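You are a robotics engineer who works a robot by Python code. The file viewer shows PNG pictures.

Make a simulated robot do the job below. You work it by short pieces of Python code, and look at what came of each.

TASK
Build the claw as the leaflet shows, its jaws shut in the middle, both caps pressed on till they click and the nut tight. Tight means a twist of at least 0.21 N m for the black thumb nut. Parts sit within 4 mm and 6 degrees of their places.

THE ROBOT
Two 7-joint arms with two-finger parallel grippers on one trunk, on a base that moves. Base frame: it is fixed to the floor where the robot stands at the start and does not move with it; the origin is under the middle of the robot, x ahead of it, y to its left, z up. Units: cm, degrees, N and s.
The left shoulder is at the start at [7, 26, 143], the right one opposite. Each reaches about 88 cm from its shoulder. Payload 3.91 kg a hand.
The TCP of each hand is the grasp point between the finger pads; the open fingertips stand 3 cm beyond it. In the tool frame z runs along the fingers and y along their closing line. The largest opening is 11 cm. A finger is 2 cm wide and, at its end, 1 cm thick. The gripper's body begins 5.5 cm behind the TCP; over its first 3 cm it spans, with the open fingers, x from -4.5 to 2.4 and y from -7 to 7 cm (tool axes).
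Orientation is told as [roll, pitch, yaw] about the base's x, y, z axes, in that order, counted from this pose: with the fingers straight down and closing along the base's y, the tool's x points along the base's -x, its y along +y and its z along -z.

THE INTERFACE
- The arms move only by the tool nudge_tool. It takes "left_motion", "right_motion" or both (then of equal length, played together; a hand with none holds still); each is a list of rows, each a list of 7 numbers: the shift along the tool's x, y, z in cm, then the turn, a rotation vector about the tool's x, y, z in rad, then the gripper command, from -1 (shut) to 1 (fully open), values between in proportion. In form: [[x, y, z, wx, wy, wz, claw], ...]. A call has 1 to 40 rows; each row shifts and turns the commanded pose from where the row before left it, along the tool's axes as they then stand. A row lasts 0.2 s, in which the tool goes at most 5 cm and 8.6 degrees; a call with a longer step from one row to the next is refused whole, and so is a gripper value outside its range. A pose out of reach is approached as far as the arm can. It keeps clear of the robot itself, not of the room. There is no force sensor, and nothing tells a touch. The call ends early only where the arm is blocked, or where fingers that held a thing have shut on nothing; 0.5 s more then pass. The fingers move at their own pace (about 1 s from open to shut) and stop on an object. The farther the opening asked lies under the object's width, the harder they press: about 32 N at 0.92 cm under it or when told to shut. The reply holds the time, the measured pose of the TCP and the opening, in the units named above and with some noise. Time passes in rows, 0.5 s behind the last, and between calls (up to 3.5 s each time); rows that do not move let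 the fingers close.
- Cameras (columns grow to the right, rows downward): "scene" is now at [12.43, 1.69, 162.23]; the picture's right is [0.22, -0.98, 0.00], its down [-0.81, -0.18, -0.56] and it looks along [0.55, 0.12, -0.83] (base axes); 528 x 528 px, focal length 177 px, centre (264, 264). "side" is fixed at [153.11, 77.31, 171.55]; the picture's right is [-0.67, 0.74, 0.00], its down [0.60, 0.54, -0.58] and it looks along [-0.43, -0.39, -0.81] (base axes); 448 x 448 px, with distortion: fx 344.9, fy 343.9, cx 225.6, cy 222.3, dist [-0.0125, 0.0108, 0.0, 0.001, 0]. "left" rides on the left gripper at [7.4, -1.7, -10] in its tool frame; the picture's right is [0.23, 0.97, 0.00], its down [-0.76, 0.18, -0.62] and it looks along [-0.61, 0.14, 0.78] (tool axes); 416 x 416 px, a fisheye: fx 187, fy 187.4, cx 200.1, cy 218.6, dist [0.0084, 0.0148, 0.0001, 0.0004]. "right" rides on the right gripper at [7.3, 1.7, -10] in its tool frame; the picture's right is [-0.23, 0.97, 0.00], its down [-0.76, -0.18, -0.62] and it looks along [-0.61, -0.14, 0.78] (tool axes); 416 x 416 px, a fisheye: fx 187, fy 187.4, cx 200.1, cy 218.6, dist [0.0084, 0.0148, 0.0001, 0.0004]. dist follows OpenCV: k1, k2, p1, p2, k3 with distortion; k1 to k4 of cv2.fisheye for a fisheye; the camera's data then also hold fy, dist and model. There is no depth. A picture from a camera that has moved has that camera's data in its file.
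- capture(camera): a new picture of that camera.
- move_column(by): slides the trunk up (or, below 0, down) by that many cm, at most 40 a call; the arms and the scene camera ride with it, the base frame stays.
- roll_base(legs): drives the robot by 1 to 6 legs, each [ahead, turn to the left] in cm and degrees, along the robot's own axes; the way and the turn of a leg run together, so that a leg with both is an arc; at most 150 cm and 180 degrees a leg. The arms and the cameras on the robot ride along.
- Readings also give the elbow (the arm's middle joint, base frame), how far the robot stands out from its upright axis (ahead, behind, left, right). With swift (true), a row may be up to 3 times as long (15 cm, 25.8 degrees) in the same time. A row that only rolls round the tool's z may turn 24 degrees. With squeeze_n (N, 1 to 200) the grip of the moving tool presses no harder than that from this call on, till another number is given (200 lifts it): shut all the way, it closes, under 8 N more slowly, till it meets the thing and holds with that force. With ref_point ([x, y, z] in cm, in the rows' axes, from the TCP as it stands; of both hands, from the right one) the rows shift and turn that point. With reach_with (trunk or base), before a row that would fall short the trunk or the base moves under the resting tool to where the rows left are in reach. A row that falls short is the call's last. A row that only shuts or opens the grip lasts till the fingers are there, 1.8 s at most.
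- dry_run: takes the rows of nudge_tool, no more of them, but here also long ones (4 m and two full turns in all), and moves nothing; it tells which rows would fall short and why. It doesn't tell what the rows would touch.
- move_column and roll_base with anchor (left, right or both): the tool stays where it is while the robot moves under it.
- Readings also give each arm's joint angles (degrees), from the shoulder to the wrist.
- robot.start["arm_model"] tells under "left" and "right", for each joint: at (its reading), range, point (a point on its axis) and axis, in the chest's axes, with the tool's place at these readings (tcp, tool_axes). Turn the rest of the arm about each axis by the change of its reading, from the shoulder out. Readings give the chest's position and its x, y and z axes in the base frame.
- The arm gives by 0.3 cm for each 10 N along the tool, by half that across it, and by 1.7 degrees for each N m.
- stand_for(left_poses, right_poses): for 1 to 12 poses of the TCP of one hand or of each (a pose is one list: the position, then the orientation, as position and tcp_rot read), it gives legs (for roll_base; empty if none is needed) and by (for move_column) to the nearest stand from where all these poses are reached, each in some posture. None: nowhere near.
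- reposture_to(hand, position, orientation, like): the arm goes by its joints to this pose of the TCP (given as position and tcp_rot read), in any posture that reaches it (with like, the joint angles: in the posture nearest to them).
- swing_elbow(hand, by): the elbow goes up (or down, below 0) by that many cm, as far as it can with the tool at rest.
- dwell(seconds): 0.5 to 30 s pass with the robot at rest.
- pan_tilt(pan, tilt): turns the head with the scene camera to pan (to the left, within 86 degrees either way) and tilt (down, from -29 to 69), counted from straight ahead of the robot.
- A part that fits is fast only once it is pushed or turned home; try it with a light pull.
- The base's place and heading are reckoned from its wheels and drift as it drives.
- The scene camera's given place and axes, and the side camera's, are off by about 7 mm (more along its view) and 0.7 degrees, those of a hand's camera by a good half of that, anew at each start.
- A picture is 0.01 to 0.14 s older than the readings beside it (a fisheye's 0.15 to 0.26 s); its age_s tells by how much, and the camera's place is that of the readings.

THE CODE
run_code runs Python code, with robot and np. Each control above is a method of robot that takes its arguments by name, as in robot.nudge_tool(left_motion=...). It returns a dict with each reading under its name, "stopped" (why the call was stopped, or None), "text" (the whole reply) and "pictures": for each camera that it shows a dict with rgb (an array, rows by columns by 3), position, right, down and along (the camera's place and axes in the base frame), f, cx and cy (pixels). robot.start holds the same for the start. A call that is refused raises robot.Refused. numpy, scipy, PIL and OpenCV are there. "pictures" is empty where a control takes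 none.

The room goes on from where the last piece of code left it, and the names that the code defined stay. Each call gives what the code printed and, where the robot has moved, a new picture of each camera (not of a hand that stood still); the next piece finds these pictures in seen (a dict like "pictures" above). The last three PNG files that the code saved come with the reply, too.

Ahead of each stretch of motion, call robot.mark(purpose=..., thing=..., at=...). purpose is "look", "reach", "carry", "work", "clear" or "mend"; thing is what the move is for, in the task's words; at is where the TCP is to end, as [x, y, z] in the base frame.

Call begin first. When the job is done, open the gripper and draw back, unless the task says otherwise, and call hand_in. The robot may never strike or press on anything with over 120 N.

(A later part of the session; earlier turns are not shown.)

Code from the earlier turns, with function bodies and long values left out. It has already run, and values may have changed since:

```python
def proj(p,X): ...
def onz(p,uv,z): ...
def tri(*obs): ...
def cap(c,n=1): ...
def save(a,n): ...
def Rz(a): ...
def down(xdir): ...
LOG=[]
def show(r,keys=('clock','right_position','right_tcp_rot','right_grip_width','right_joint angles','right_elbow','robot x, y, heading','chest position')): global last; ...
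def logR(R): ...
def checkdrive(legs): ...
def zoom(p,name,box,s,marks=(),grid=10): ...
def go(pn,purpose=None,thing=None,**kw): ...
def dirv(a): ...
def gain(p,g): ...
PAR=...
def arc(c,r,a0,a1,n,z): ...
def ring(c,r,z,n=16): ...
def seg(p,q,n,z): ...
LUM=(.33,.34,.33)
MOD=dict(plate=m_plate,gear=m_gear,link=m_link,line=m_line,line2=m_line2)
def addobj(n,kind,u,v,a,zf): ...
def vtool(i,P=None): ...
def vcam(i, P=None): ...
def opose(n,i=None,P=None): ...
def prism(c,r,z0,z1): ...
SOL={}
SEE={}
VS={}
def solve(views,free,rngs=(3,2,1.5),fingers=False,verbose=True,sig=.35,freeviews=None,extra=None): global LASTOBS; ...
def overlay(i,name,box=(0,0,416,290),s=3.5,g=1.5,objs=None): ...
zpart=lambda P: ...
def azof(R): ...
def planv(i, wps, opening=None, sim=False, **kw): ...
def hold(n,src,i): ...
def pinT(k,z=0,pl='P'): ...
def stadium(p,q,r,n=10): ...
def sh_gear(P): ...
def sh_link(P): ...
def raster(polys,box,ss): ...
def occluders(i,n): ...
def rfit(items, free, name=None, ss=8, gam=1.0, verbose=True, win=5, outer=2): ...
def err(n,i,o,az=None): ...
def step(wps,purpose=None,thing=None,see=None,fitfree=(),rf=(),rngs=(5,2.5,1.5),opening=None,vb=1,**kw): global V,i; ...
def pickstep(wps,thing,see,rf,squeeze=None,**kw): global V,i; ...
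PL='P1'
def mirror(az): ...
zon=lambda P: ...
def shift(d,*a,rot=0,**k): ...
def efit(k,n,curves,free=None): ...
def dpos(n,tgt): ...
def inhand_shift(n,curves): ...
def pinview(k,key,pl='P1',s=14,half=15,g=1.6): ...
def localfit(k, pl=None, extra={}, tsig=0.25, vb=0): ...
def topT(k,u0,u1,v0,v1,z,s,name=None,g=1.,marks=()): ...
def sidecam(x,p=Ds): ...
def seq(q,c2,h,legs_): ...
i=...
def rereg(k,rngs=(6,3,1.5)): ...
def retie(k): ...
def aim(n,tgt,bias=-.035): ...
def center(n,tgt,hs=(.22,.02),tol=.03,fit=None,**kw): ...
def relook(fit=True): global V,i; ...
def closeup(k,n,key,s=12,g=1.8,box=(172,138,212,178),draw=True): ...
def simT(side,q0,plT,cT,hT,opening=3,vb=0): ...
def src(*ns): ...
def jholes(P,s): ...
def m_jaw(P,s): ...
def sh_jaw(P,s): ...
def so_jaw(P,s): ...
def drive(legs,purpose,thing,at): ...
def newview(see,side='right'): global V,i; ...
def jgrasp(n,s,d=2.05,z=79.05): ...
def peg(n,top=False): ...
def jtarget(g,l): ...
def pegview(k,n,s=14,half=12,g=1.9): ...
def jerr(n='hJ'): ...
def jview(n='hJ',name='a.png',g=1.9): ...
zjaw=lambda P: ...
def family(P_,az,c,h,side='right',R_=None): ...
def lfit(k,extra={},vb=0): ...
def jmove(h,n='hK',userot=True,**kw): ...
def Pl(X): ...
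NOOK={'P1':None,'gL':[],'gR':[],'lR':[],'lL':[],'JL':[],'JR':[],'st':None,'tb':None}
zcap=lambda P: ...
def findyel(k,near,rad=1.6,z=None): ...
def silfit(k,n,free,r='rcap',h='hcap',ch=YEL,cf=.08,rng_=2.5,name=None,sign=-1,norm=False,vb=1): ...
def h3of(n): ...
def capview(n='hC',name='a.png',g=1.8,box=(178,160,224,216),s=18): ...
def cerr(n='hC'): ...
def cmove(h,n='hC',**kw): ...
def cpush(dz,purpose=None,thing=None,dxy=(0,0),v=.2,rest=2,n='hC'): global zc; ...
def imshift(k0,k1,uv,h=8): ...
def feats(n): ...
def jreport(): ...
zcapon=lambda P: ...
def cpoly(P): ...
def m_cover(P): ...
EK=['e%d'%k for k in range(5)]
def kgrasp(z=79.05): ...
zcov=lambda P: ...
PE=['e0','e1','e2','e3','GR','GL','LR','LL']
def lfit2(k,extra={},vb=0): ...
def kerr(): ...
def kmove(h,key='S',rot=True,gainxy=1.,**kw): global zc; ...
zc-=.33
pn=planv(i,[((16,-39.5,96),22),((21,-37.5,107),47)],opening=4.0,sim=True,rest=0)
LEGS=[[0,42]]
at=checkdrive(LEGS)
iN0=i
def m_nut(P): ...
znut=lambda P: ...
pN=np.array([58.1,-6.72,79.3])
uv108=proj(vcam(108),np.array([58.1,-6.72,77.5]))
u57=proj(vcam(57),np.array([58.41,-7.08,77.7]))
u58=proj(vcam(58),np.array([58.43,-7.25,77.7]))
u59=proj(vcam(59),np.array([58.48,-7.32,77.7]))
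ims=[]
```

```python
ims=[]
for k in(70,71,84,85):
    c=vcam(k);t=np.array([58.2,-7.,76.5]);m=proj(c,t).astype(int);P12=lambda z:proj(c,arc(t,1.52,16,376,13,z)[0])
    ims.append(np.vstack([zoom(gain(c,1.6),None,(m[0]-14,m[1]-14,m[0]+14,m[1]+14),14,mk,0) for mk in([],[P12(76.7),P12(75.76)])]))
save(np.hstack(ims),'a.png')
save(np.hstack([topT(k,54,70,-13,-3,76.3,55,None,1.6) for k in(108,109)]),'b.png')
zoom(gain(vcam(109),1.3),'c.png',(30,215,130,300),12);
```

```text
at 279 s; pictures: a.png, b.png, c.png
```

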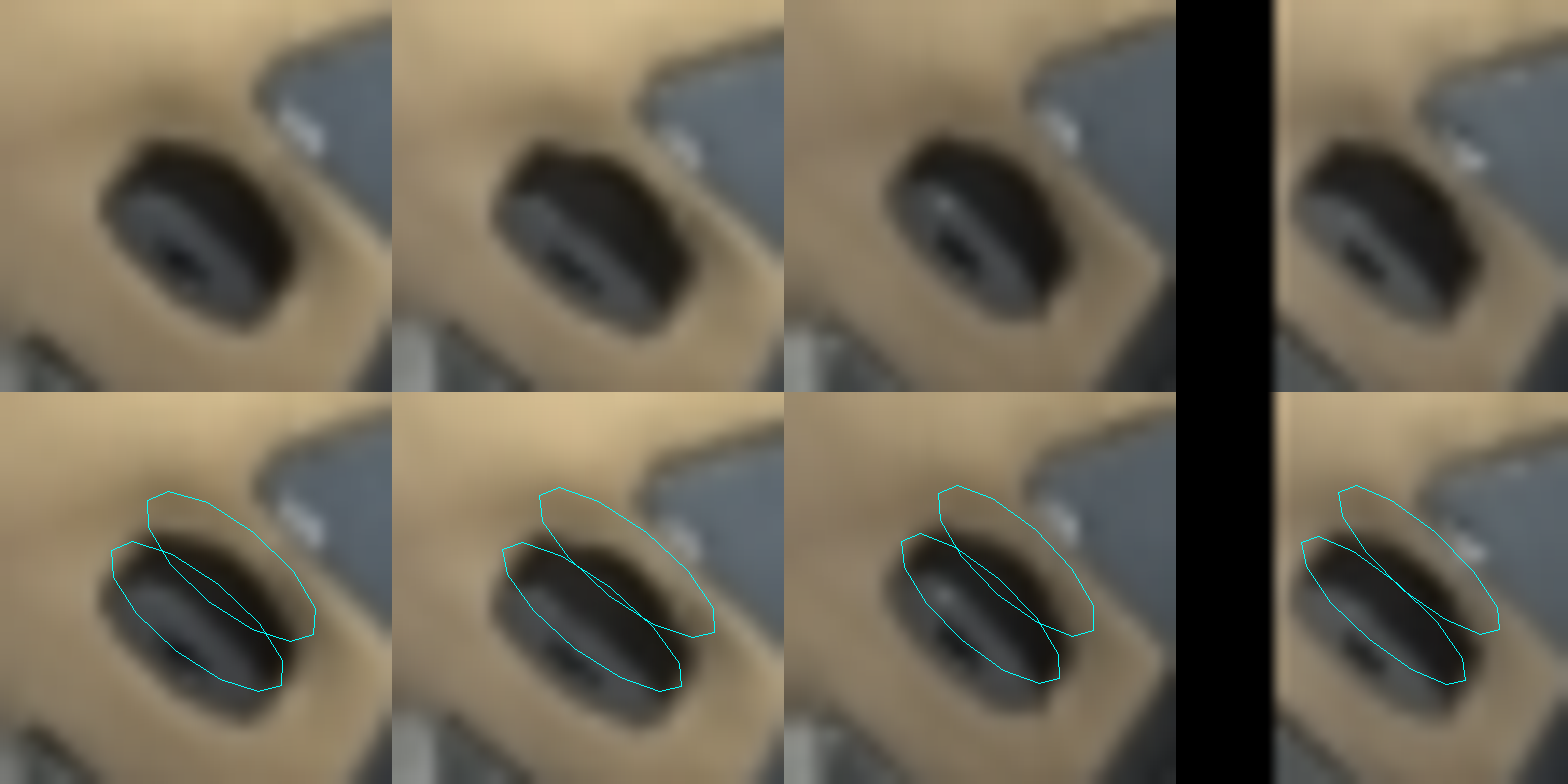

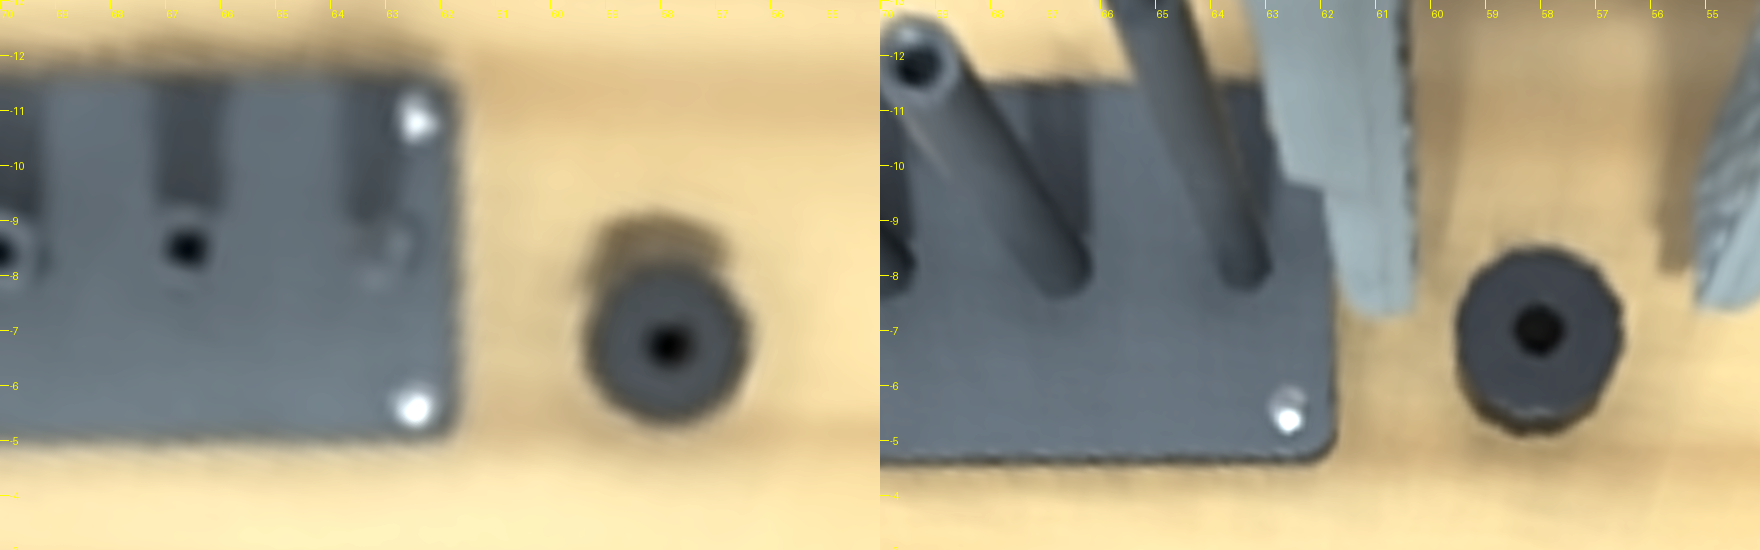

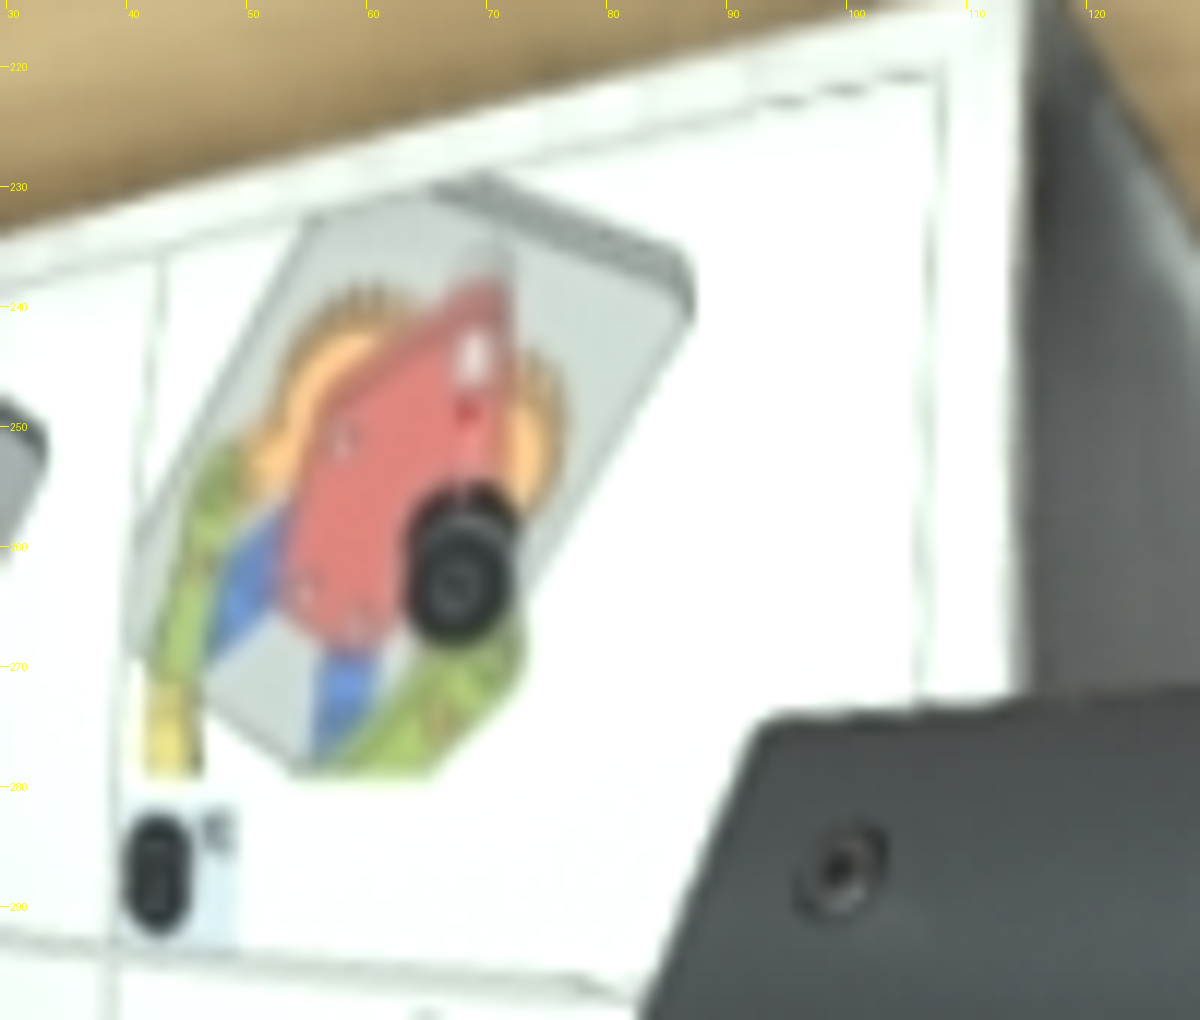

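```python
PAR.update(hn=1.4,rn=1.45,rnh=.44);t=onz(vcam(i),(201.3,186.0),znut(PAR));addobj('N','nut',t[0],t[1],1,znut)
efit(i,'N',['h'],['N_u','N_v','rnh']);t=opose('N')[0]
pickstep([(np.r_[t[:2],79.15],91)],'black thumb nut',{'N':[]},[],v=1.5)
R=vtool(i)[1];w=np.degrees(logR(down(azof(R))@R.T));PAR['v%d_3'%i],PAR['v%d_4'%i]=w[0],w[1]
PAR['v%d_2'%i]=np.mean([79.15,last['right_position'][2],LOG[-2]['right_position'][2],vtool(i)[0][2]])-vtool(i)[0][2]
PAR['N_u'],PAR['N_v']=vtool(i)[0][:2]
SEE[i]={'N':['h']};solve([i],['N_u','N_v'],rngs=(3,2,1.5),freeviews=[],verbose=2);SEE[i]={'N':[]};hold('hN','N',i);iN2=i
overlay(i,'a.png',(160,170,250,240),14,1.8);
```

```text
N_u=58.110(0.011) N_v=-6.533(0.012) rnh=0.422(0.008)
v 109 [-0.   -0.04 -0.03  0.12  0.01 -0.05]  N.h:20,-0.00/0.09
rms 0.094
clock 280.3 
right_position [88.99, 51.42, 79.15] ('T', array([58.16, -6.61, 79.15]))
right_grip_width 4.09 
right_joint angles [-10.4, 88.9, -60.9, 109.1, -19.5, -19.2, -139.2] 
right_elbow [92.27, 41.32, 127.36] ('T', array([ 56.67, -17.12, 127.36]))
chest position [32.13, 64.59, 130.92] ('T', array([ 12.87,  30.2 , 130.92]))
target [58.11 -6.53 79.15]
clock 280.9 
right_position [89.0, 51.42, 79.12] ('T', array([58.17, -6.61, 79.12]))
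right_grip_width 2.82 
view 110 tool T [58.02 -6.5  79.23] tilt/az [0.21 0.09] 91.2 mount [  7.48   1.58 -10.06]
fit-cmd [-0.087, 0.037, 0.083] [ 0.09 -0.21  0.2 ]
N_u=57.995(0.010) N_v=-6.543(0.011)
v 110 [ 0.    0.   -0.07 -0.09  0.21  0.  ]  N.h:20,-0.04/0.19
rms 0.191
held [-0.05  0.03 -2.  ] -90.20301489046389 [ 0. -0.  0.]
at 281 s; pictures: scene, right, side, a.png
```

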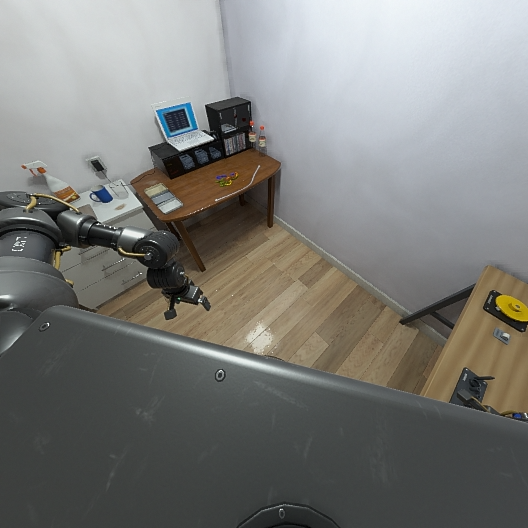

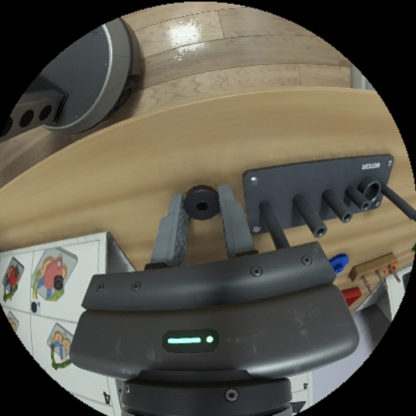

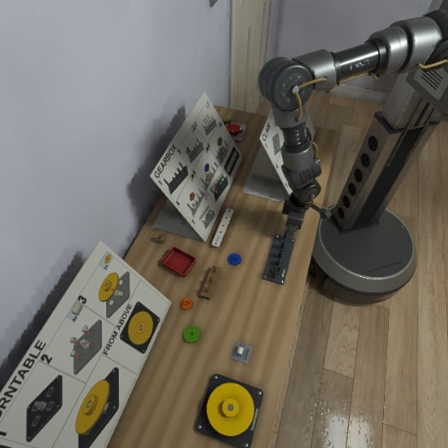

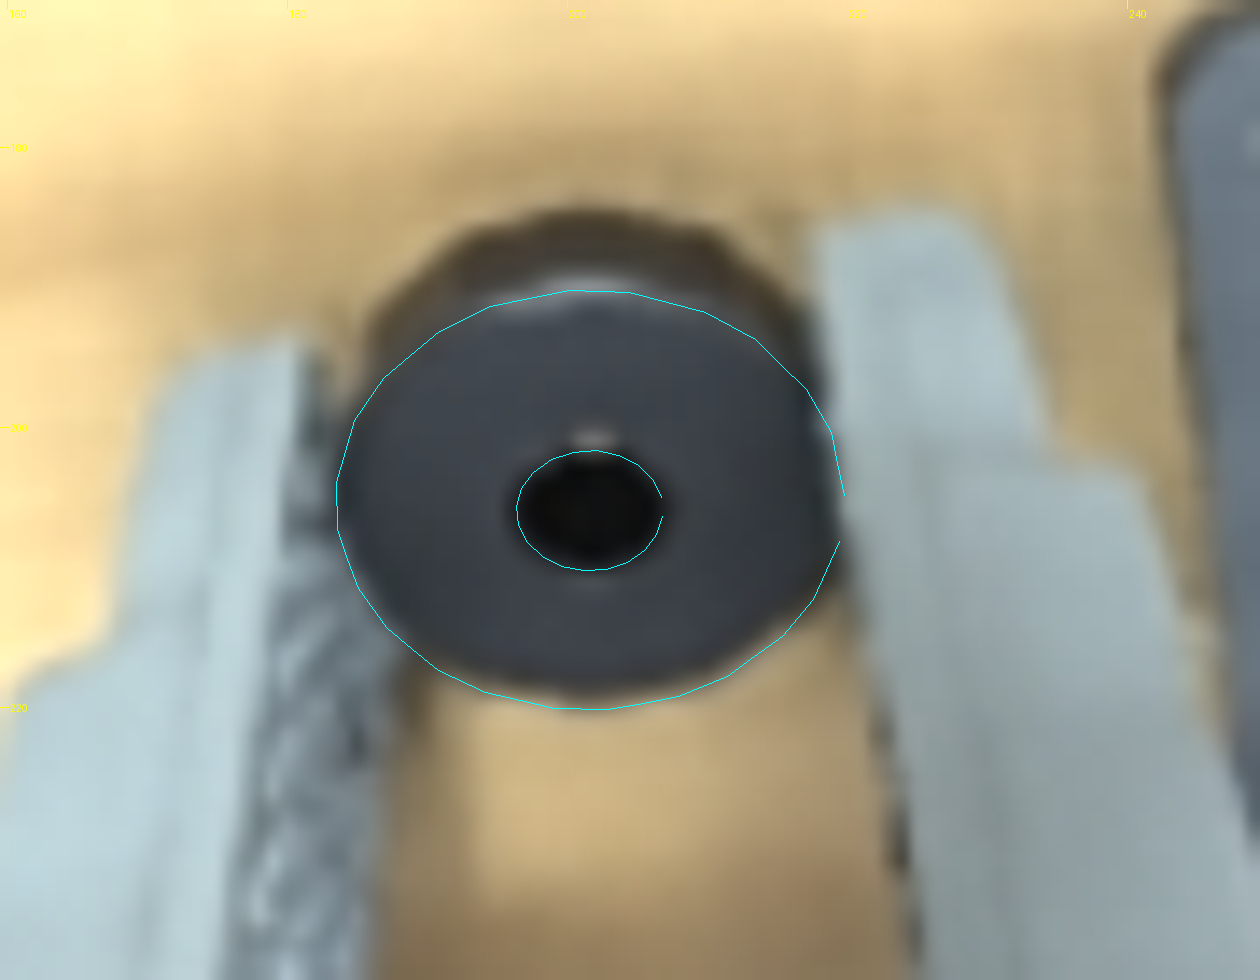

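```python
sv=dict(PAR);svS={k:SEE[k] for k in(57,58,59,108,109,110)}
PAR.update(gw=6.6,gl=17.,gz=.6);CH=(-1,0,1.)
MOD['gb']=lambda P:{'a':(*seg((1,-P['gw']/2),(P['gl']-1,-P['gw']/2),30,0),CH,-1),'b':(*seg((0,P['gw']/2-1),(0,-P['gw']/2+1),14,0),CH,-1),'c':(*seg((P['gl']-1,P['gw']/2),(1,P['gw']/2),30,0),CH,-1),'cb':(*seg((P['gl']-1,P['gw']/2),(1,P['gw']/2),30,-P['gz']),CH,-1)}
addobj('GB','gb',61.75,-8.27,0,lambda P:P['zT']+P['gz']);addobj('N2','nut',58.1,-6.62,1,znut)
SEE[108]={'GB':['a','b','c'],'N2':['h']};SEE[109]={'GB':['a','cb'],'N2':['h']};SEE[58]={'GB':['a','b','c'],'N2':['h']};SEE[59]=dict(SEE[58])
for k,d_ in((58,(-.3,.6)),(59,(-.35,.65))):
    for j in(0,1): PAR['v%d_%d'%(k,j)]=d_[j]
for k in(58,59,109): VS[k]=(2,2,.06,.12,.12,1.5)
VS[108]=(.01,.01,.08,.12,.12,.01)
solve([58,59,108,109],['GB','gw','gz','N2_u','N2_v','hn'],rngs=(5,3,2,1.5),verbose=2);hn_=PAR['hn']
PAR.update(sv);SEE.update(svS)
```

```text
GB_u=61.621(0.068) GB_v=-8.320(0.066) GB_a=0.187(0.103) gw=6.780(0.031) gz=0.620(0.075) N2_u=57.996(0.070) N2_v=-6.713(0.068) hn=1.412(0.054)
v 58 [-0.14  0.51 -0.17 -0.07  0.06  0.79]  GB.a:30,-0.01/0.17 GB.b:14,-0.02/0.09 GB.c:28,-0.02/0.07 N2.h:20,-0.26/0.11
v 59 [-0.21  0.56 -0.15 -0.09  0.    0.75]  GB.a:30,0.00/0.12 GB.b:14,0.01/0.09 GB.c:17,-0.01/0.04 N2.h:20,-0.32/0.14
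v 108 [ 0.   -0.   -0.01  0.    0.01 -0.  ]  GB.a:30,-0.02/0.10 GB.b:14,0.02/0.04 GB.c:30,-0.01/0.05 N2.h:20,0.46/0.09
v 109 [-0.11 -0.15  0.08 -0.02 -0.05  0.06]  GB.a:22,0.01/0.24 GB.cb:30,0.03/0.09 N2.h:20,-0.03/0.10
rms 0.189
at 281 s; pictures: none, as the robot has not moved
```

```python
pe=vtool(iN0)[0]+[.3,-.3,.3]
pn=planv(i,[(vtool(i)[0]+[0,0,9],92),(pe,104)],sim=True,rest=0)
go(pn,'carry','black thumb nut')
BACK=[[0,-42.5]];at=checkdrive(BACK)
assert last['right_grip_width']>2.7 and last['right_position'][2]>106.5
drive(BACK,'carry','black thumb nut',at)
NOOK['P1']=PE
newview({**NOOK,'hN':[]});rereg(i)
overlay(i,'b.png',(120,60,320,230),6.5,1.5);
```

```text
sim 10 [  -5.  134.  -73.  116.   -8.   17. -149.] el [ 53.  -9. 155.] {'claw': 6.6, 'gear': 24.4, 'turn': 41.8, 'wall': 34.3} lim 13 
clock 283.4 
right_position [98.43, 46.56, 107.21] ('T', array([ 64.51, -15.12, 107.21]))
right_grip_width 2.82 
right_joint angles [-3.9, 133.4, -72.7, 116.2, -8.7, 17.6, -148.6] 
right_elbow [85.71, 47.02, 154.78] ('T', array([ 53.28,  -9.12, 154.78]))
chest position [32.13, 64.59, 130.92] ('T', array([ 12.87,  30.2 , 130.92]))
target [ 64.4  -15.05 107.25]
[12.87 30.2  25.31] leg 36.9 colv 12.2 R [ 55.3 -23.8 107.3] {'claw': 5.2, 'gear': 21.3, 'turn': 42.8, 'wall': 28.2} L [26. 74. 90.] 76.7
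[12.87 30.2  14.69] leg 36.9 colv 15.2 R [ 44.6 -30.7 107.3] {'claw': 5.8, 'gear': 15.2, 'turn': 48.7, 'wall': 21.3} L [33. 71. 90.] 73.4
[12.87 30.2   4.06] leg 36.9 colv 18.7 R [ 32.8 -35.5 107.3] {'claw': 10.0, 'gear': 10.6, 'turn': 58.6, 'wall': 16.5} L [40. 66. 90.] 68.9
[12.87 30.2  -6.56] leg 36.9 colv 21.4 R [ 20.4 -38.  107.3] {'claw': 12.1, 'gear': 11.2, 'turn': 69.8, 'wall': 14.0} L [47. 60. 90.] 63.3
clock 285.9 
right_position [69.25, 6.69, 107.29] ('T', array([ 20.78, -38.12, 107.29]))
right_grip_width 2.82 
robot x, y, heading [32.15, 64.41, 19.9] 
chest position [32.17, 64.55, 130.77] ('T', array([ 12.88,  30.15, 130.77]))
(array([ 12.88,  30.15, 130.77]), np.float64(-6.301110963528842))
view 111 tool T [ 20.81 -38.04 107.18] tilt/az [-0.15 -0.01] 61.69 mount [ 7.44  1.71 -9.84]

v 111 [-0.35 -0.28  0.12  0.18  0.   -0.99] 
rms 0.197
T [33.84 31.81] 26.057073985130415 -> [33.59 31.59] 27.049993387928055
at 286 s; pictures: scene, right, left, side, b.png
```

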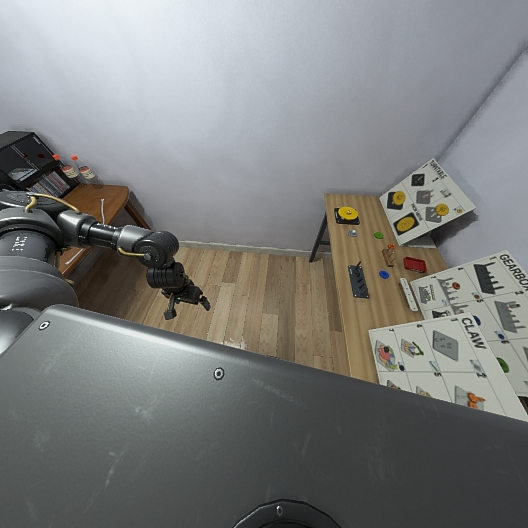

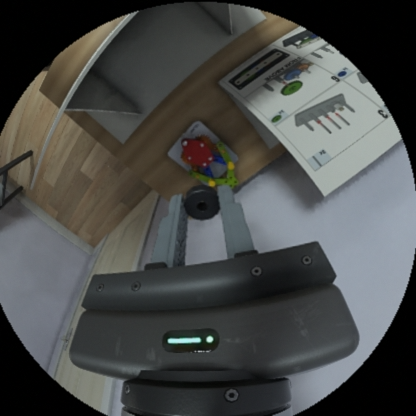

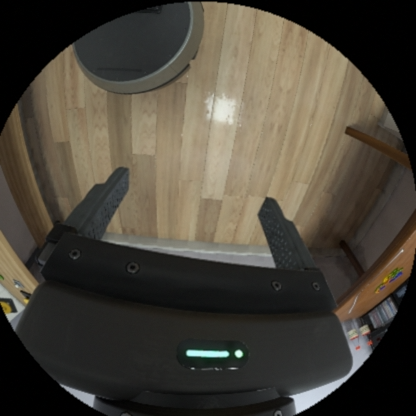

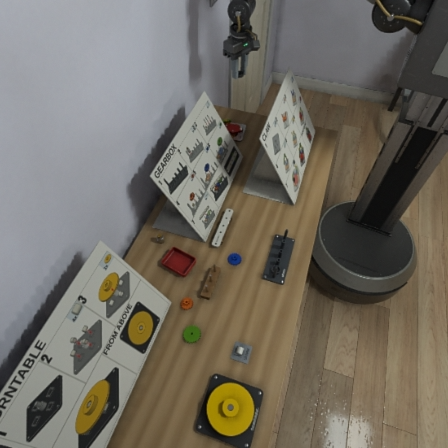

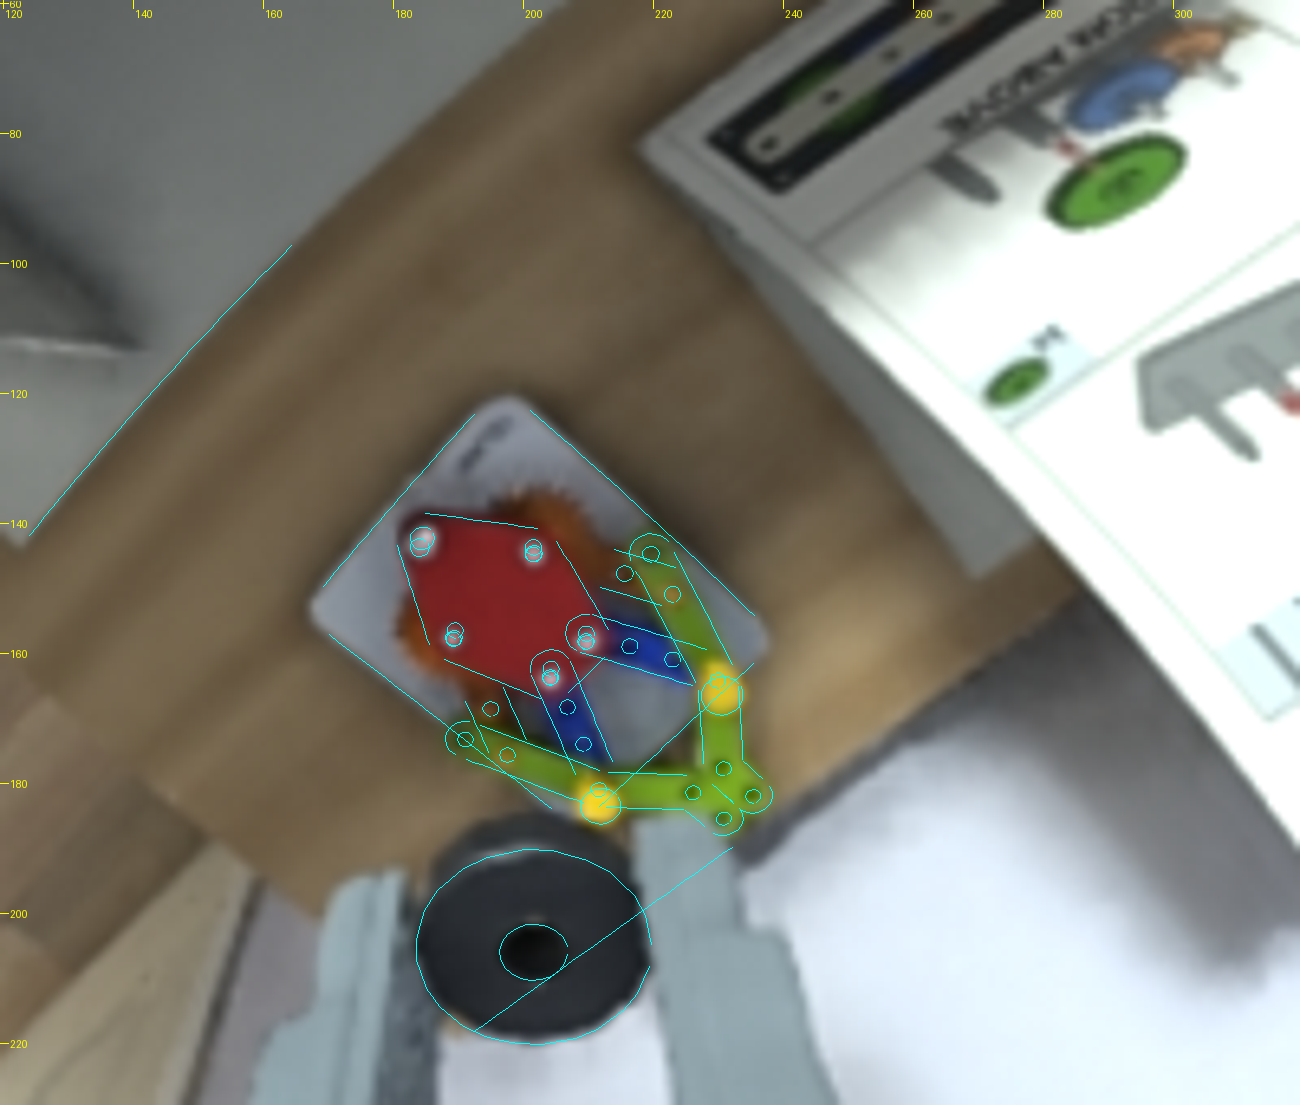

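```python
PAR['v%d_2'%i]*=.4
PK=pinT('S',PAR['hs'],PL);pre=PK-1.8*dirv(66)+[0,0,3.4+.55]
step([((17,-39,95),64),(pre+[.2,0,3],66),(pre,66)],'carry','black thumb nut',rest=7,sim=True,vb=0);lfit2(i,{'KV':EK},2);retie(i);print(vtool(i)[0]);iN3=i
overlay(i,'a.png',(130,130,310,270),7.5,1.7);
```

```text
sim 15 [ -11.   98.  -73.   95.   -5.    3. -161.] el [ 14. -34. 133.] {'claw': 5.6, 'gear': 7.9, 'turn': 69.8, 'wall': 12.9} lim 11 
clock 289.0 
right_position [65.07, 3.8, 83.26] ('T', array([ 15.39, -39.07,  83.26]))
right_grip_width 2.82 
right_joint angles [-8.1, 98.1, -76.2, 95.6, -5.4, 2.3, -161.5] 
right_elbow [61.42, 7.16, 133.02] ('T', array([ 13.67, -34.41, 133.02]))
chest position [32.29, 64.52, 130.79] ('T', array([ 13.81,  29.92, 130.79]))
target [ 15.65 -39.16  83.34]
view 112 tool T [ 15.6  -39.11  83.24] tilt/az [ 0.15 -0.22] 65.95 mount [ 7.4   1.89 -9.94]
fit-cmd [-0.158, 0.288, -0.061] [-0.2  -0.08  0.11]

v 112 [-0.14  0.23  0.04 -0.01 -0.01  0.37]  P1.e0:23,0.08/0.11 P1.e1:24,-0.14/0.46 P1.e2:4,-0.21/0.06 P1.e3:8,0.11/0.14 P1.GR:16,-0.09/0.43 P1.LR:16,-0.09/0.38 KV.e0:3,0.40/0.06 KV.e1:14,-0.04/0.26 KV.e2:9,-0.13/0.60 KV.e3:4,0.60/0.03 KV.e4:3,0.17/0.23
rms 0.387
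[ 15.47 -38.88  83.28]
at 289 s; pictures: scene, right, side, a.png
```

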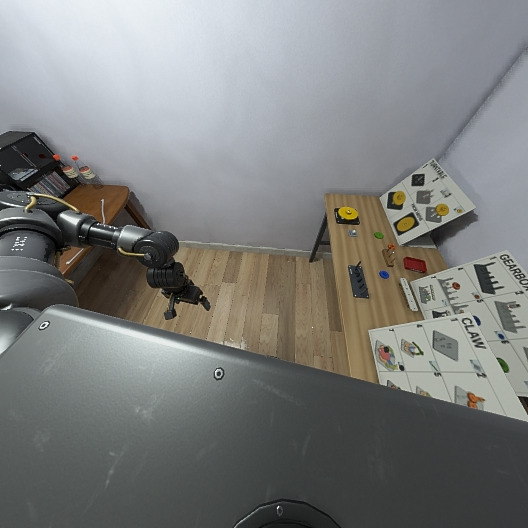

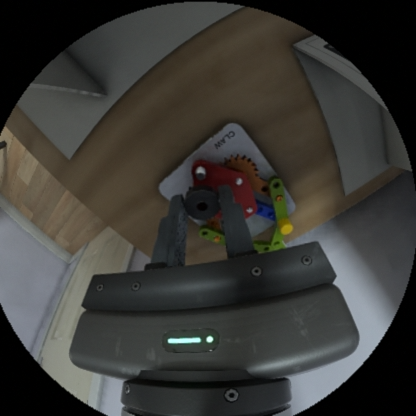

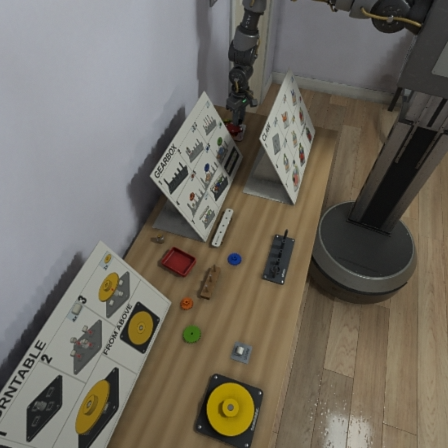

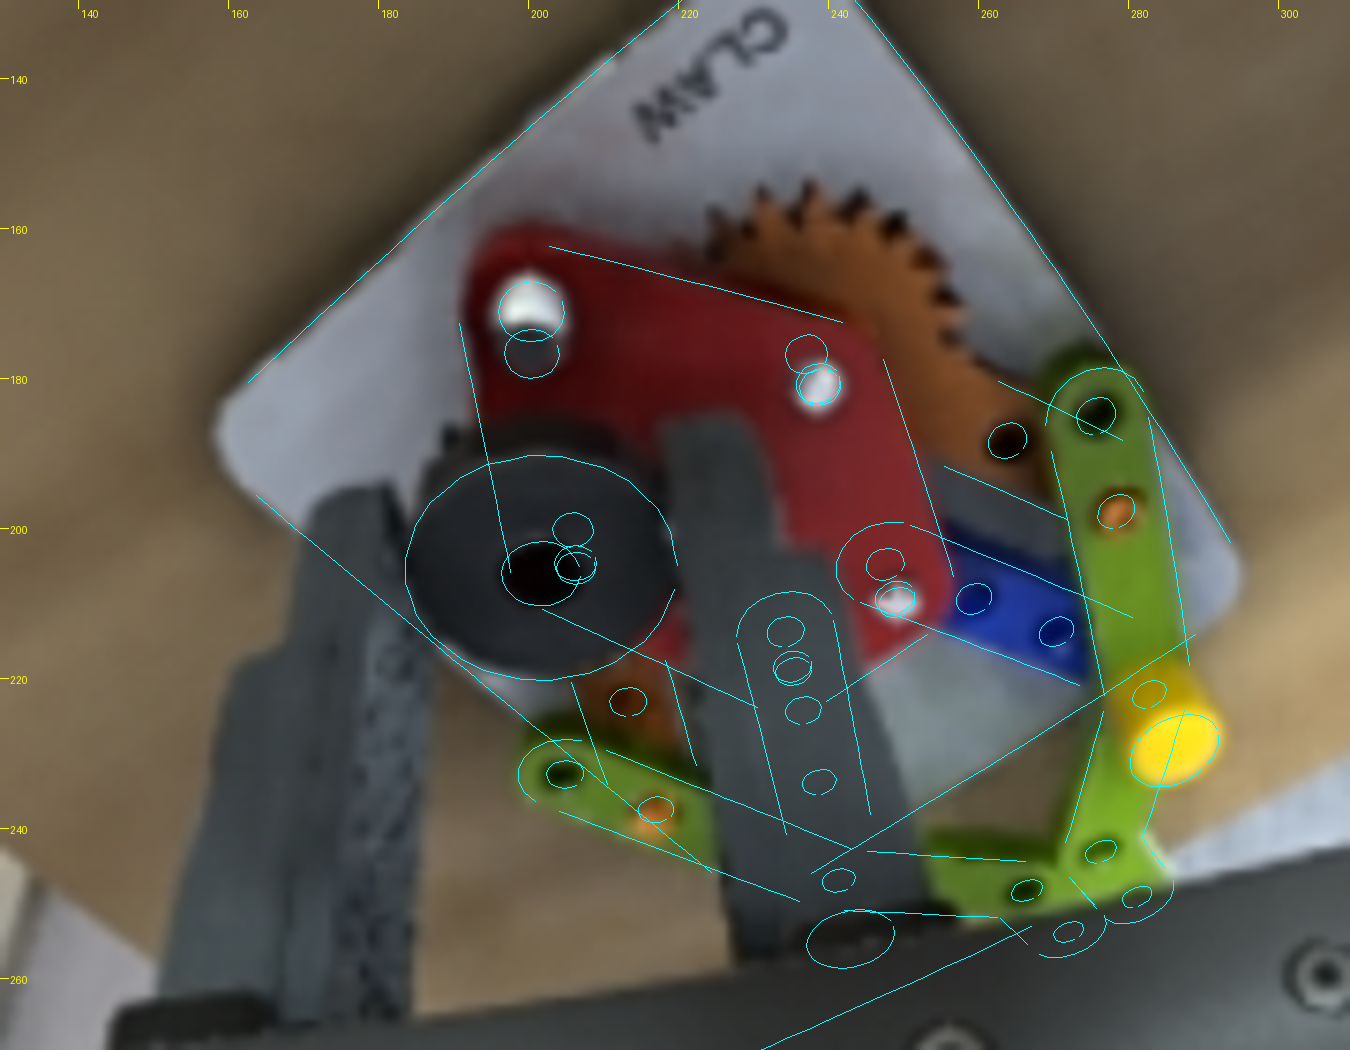

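```python
EXN={'JR':['h1','a0','a1'],'JL':['h1'],'gR':['h2']}
lfit2(i,EXN,2);print(vtool(i)[0]);print(onz(vcam(i),(200.2,176.8),PK[2]),PK)
zoom(gain(vcam(i),2.5),'b.png',(186,160,216,186),30,[proj(vcam(i),arc(PK,.32,0,360,25,PK[2])[0])],5)
def nerr():
    o,R=opose('hN',i);e=o-PAR['hn']*R[:,2]-pinT('S',PAR['hs'],PL);p,Rt=vtool(i);print('nut-stud',e.round(3).tolist(),'tool xy',(Rt.T@e)[:2].round(3).tolist(),'z %.3f zc %.3f az %.2f'%(p[2],zc,azof(Rt)),'tilt',np.degrees(Rt[:2,2]));return e
zc=vtool(i)[0][2];e=nerr();zc+=.15-e[2]
shift(-e+[0,0,.15],v=.8,rest=7,vb=0);lfit2(i,EXN);e=nerr();overlay(i,'a.png',(130,130,310,270),7.5,1.7);
```

```text
v 112 [-0.12  0.22  0.04 -0.01  0.    0.36]  P1.e0:23,0.00/0.11 P1.e1:24,-0.05/0.46 P1.e2:4,-0.14/0.06 P1.e3:8,0.06/0.14 P1.GR:16,-0.08/0.46 P1.LR:16,-0.10/0.39 gR.h2:11,-0.08/0.32 JL.h1:16,0.37/0.34 JR.h1:16,0.05/0.45 JR.a0:14,-0.03/0.15 JR.a1:15,0.06/0.11
rms 0.358
[ 15.48 -38.89  83.28]
[ 16.38 -37.52  79.39] [ 16.39 -37.51  79.39]
nut-stud [-0.942, -1.417, 0.489] tool xy [-1.678, -0.292] z 83.278 zc 83.278 az 66.31 tilt [ 0.15 -0.22]
clock 291.3 
right_position [65.6, 5.39, 83.05] ('T', array([ 16.45, -37.66,  83.05]))
right_grip_width 2.82 
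right_joint angles [-7.5, 97.7, -74.6, 97.8, -7.7, -0.2, -161.2] 
right_elbow [61.35, 7.11, 132.92] ('T', array([ 13.45, -34.2 , 132.92]))
chest position [32.28, 64.52, 130.79] ('T', array([ 13.67,  30.15, 130.79]))
target [ 16.42 -37.47  82.94]
view 113 tool T [ 16.53 -37.71  83.11] tilt/az [ 0.16 -0.19] 65.92 mount [  7.33   1.78 -10.02]
fit-cmd [0.16, -0.205, 0.111] [ 0.41 -0.11 -0.19]
nut-stud [0.167, -0.189, 0.206] tool xy [-0.106, 0.23] z 82.995 zc 82.939 az 66.24 tilt [ 0.16 -0.19]
at 291 s; pictures: scene, right, side, b.png, a.png
```

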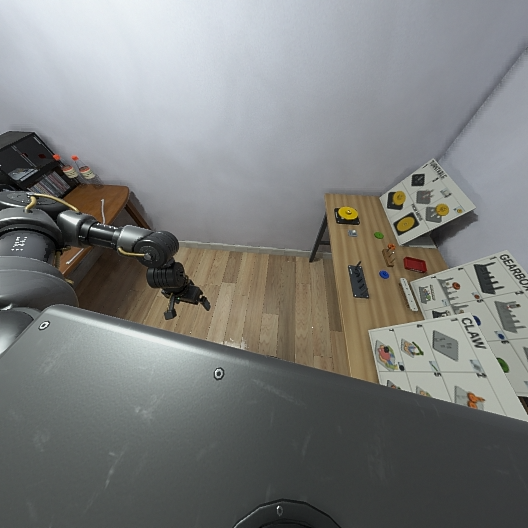

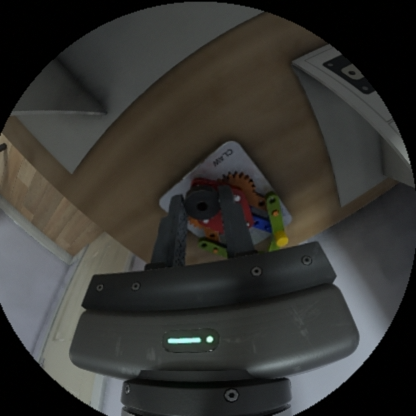

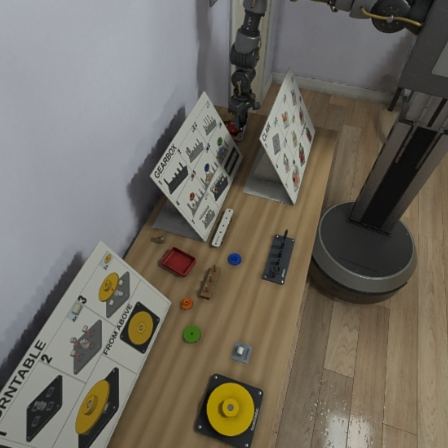

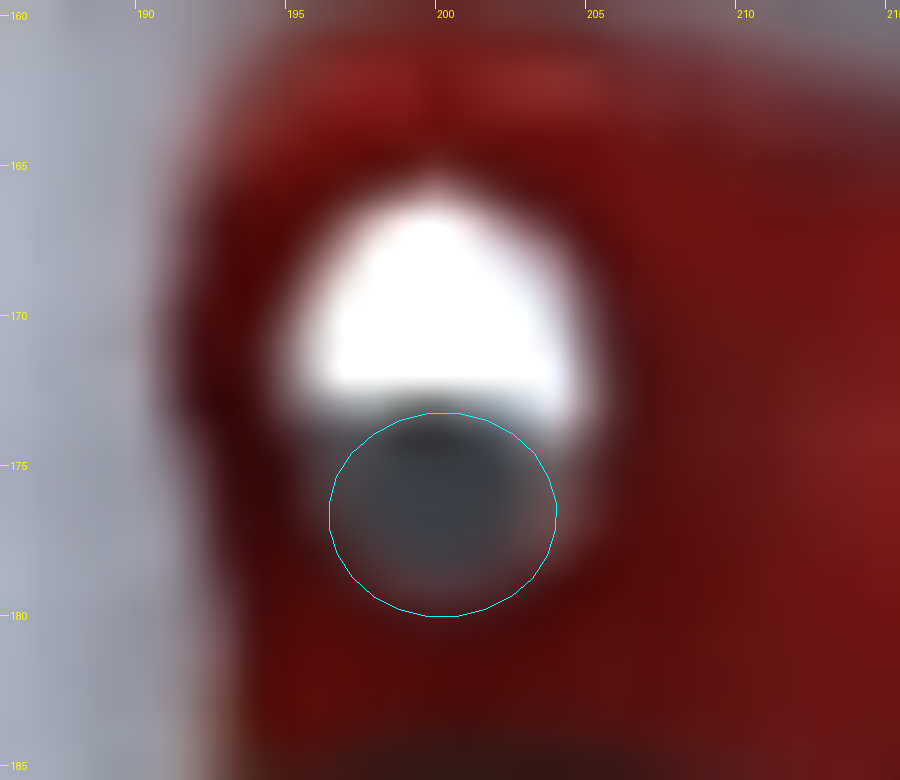

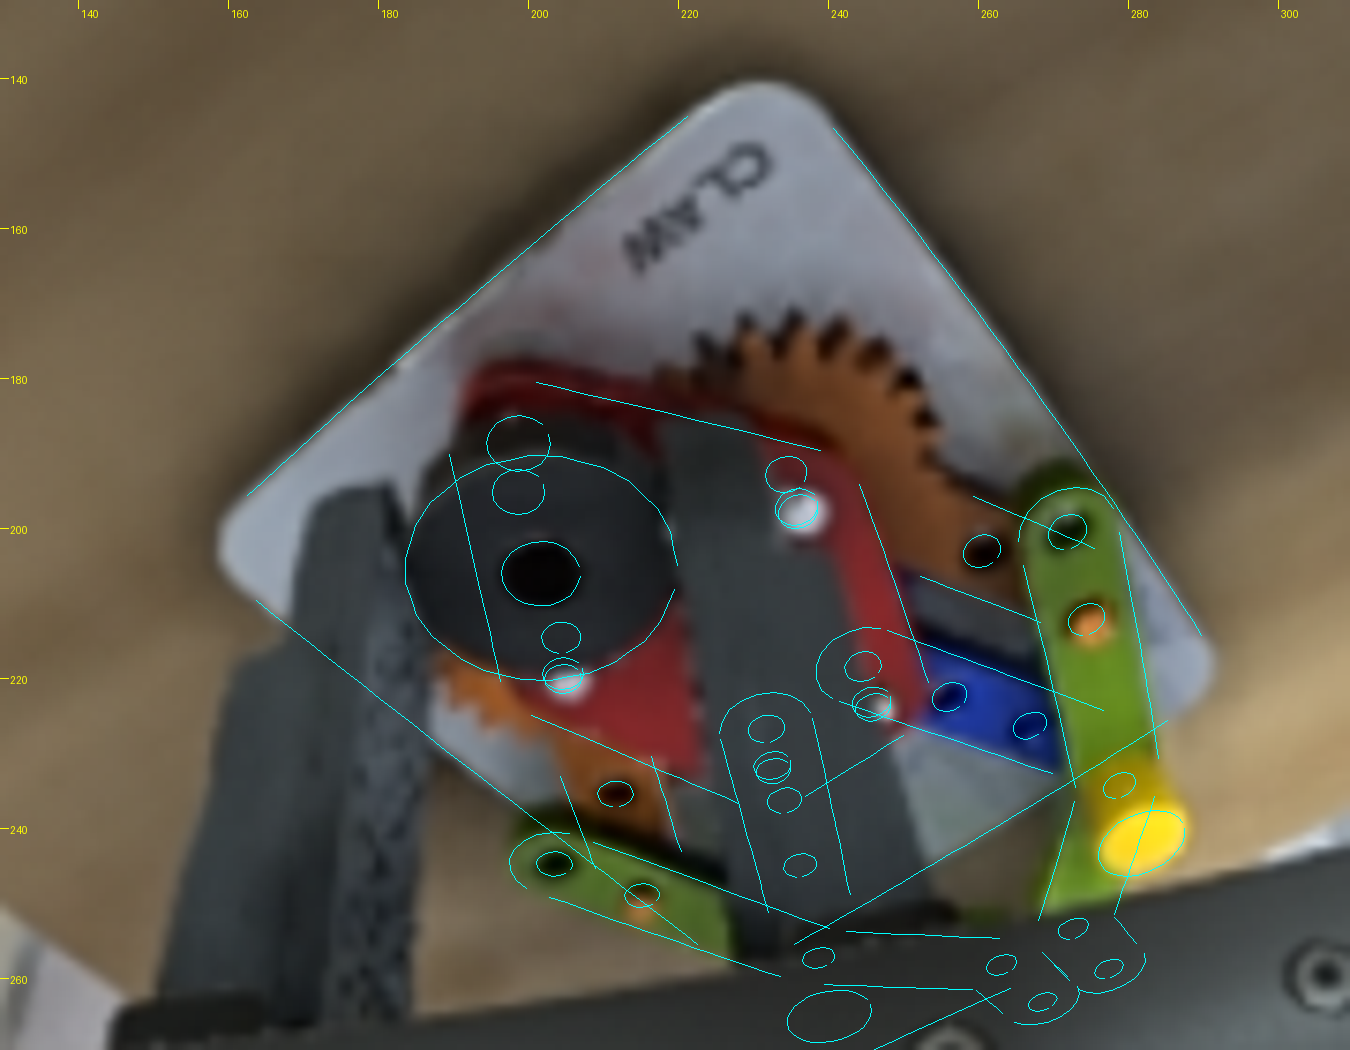

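```python
shift([-0.167,0.189,-0.11],'carry','thumb nut',v=.15,rest=5,vb=0); zc-=0.11
lfit2(i,EXN);e=nerr()
overlay(i,'o.png',(110,110,330,330),4)
```

```text
clock 293.0 
right_position [65.37, 5.4, 82.97] ('T', array([ 16.25, -37.55,  82.97]))
right_grip_width 2.82 
right_joint angles [-7.6, 97.6, -74.8, 97.9, -7.3, -0.5, -161.2] 
right_elbow [61.46, 7.26, 132.69] ('T', array([ 13.62, -34.11, 132.69]))
chest position [32.28, 64.52, 130.79] ('T', array([ 13.67,  30.15, 130.79]))
target [ 16.42 -37.47  82.88]
view 114 tool T [ 16.33 -37.51  82.97] tilt/az [ 0.17 -0.19] 65.91 mount [ 7.41  1.75 -9.96]
fit-cmd [-0.007, -0.028, 0.037] [ 0.3  -0.2  -0.12]
nut-stud [-0.007, -0.029, 0.049] tool xy [-0.029, 0.005] z 82.838 zc 82.829 az 66.44 tilt [ 0.17 -0.19]
at 293 s; pictures: scene, side, o.png
```

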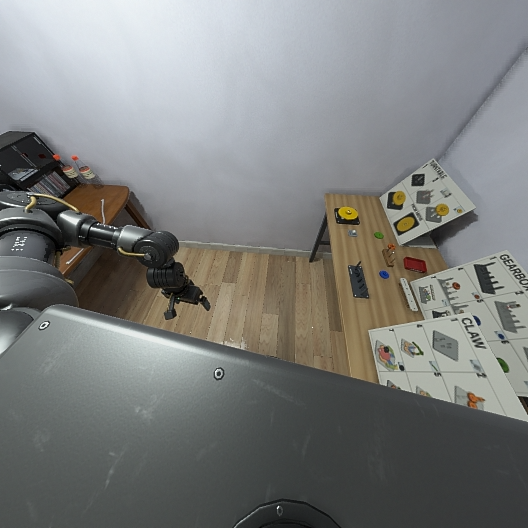

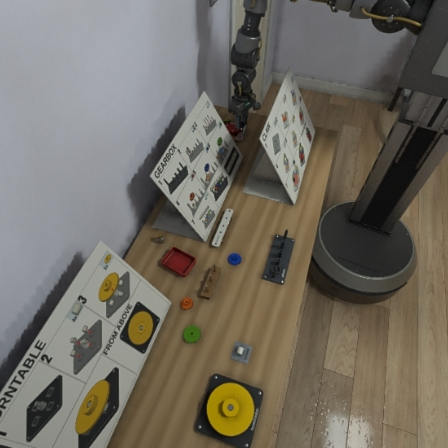

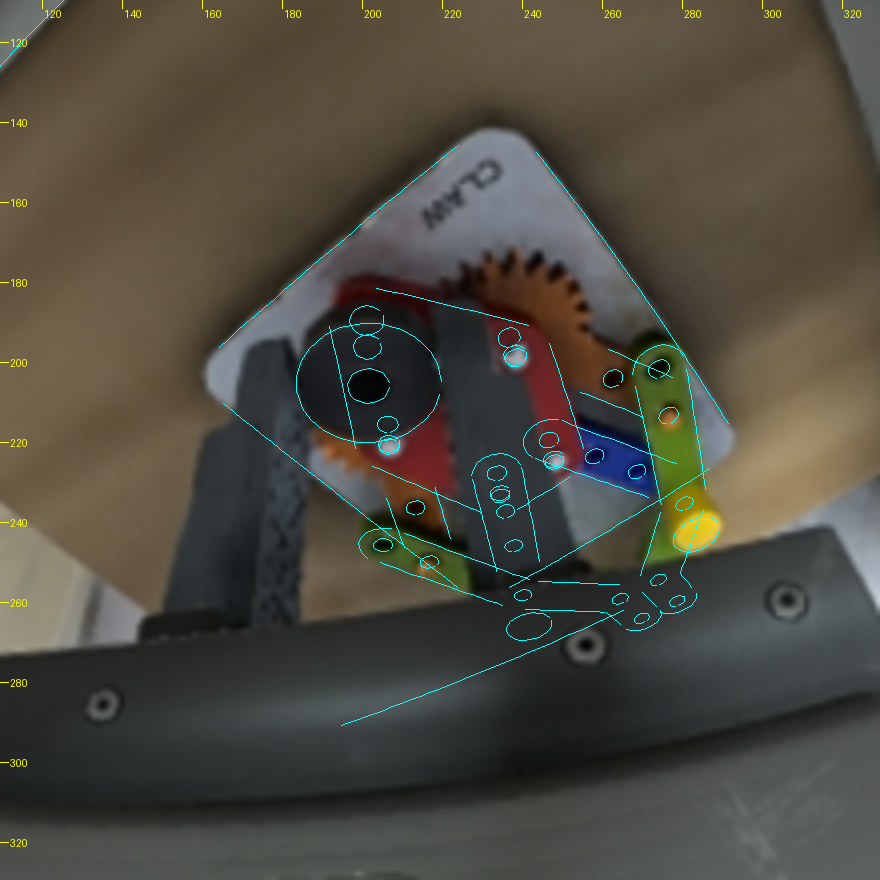

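```python
shift([0.007,0.02,-0.33],'carry','thumb nut',v=.12,rest=4,vb=0); zc-=0.33
lfit2(i,EXN);e=nerr()
overlay(i,'o.png',(110,110,330,330),4)
```

```text
clock 294.9 
right_position [65.32, 5.49, 82.56] ('T', array([ 16.25, -37.45,  82.56]))
right_grip_width 2.82 
right_joint angles [-7.6, 96.9, -74.7, 97.4, -7.5, -0.6, -161.3] 
right_elbow [61.25, 6.99, 132.26] ('T', array([ 13.31, -34.26, 132.26]))
chest position [32.28, 64.52, 130.79] ('T', array([ 13.67,  30.15, 130.79]))
target [ 16.42 -37.48  82.51]
view 115 tool T [ 16.23 -37.44  82.46] tilt/az [ 0.12 -0.2 ] 65.94 mount [ 7.35  1.67 -9.86]
fit-cmd [0.015, 0.005, 0.002] [ 0.31 -0.16 -0.37]
nut-stud [0.004, -0.006, -0.351] tool xy [-0.003, 0.005] z 82.437 zc 82.499 az 66.30 tilt [ 0.13 -0.2 ]
at 295 s; pictures: scene, right, side, o.png
```

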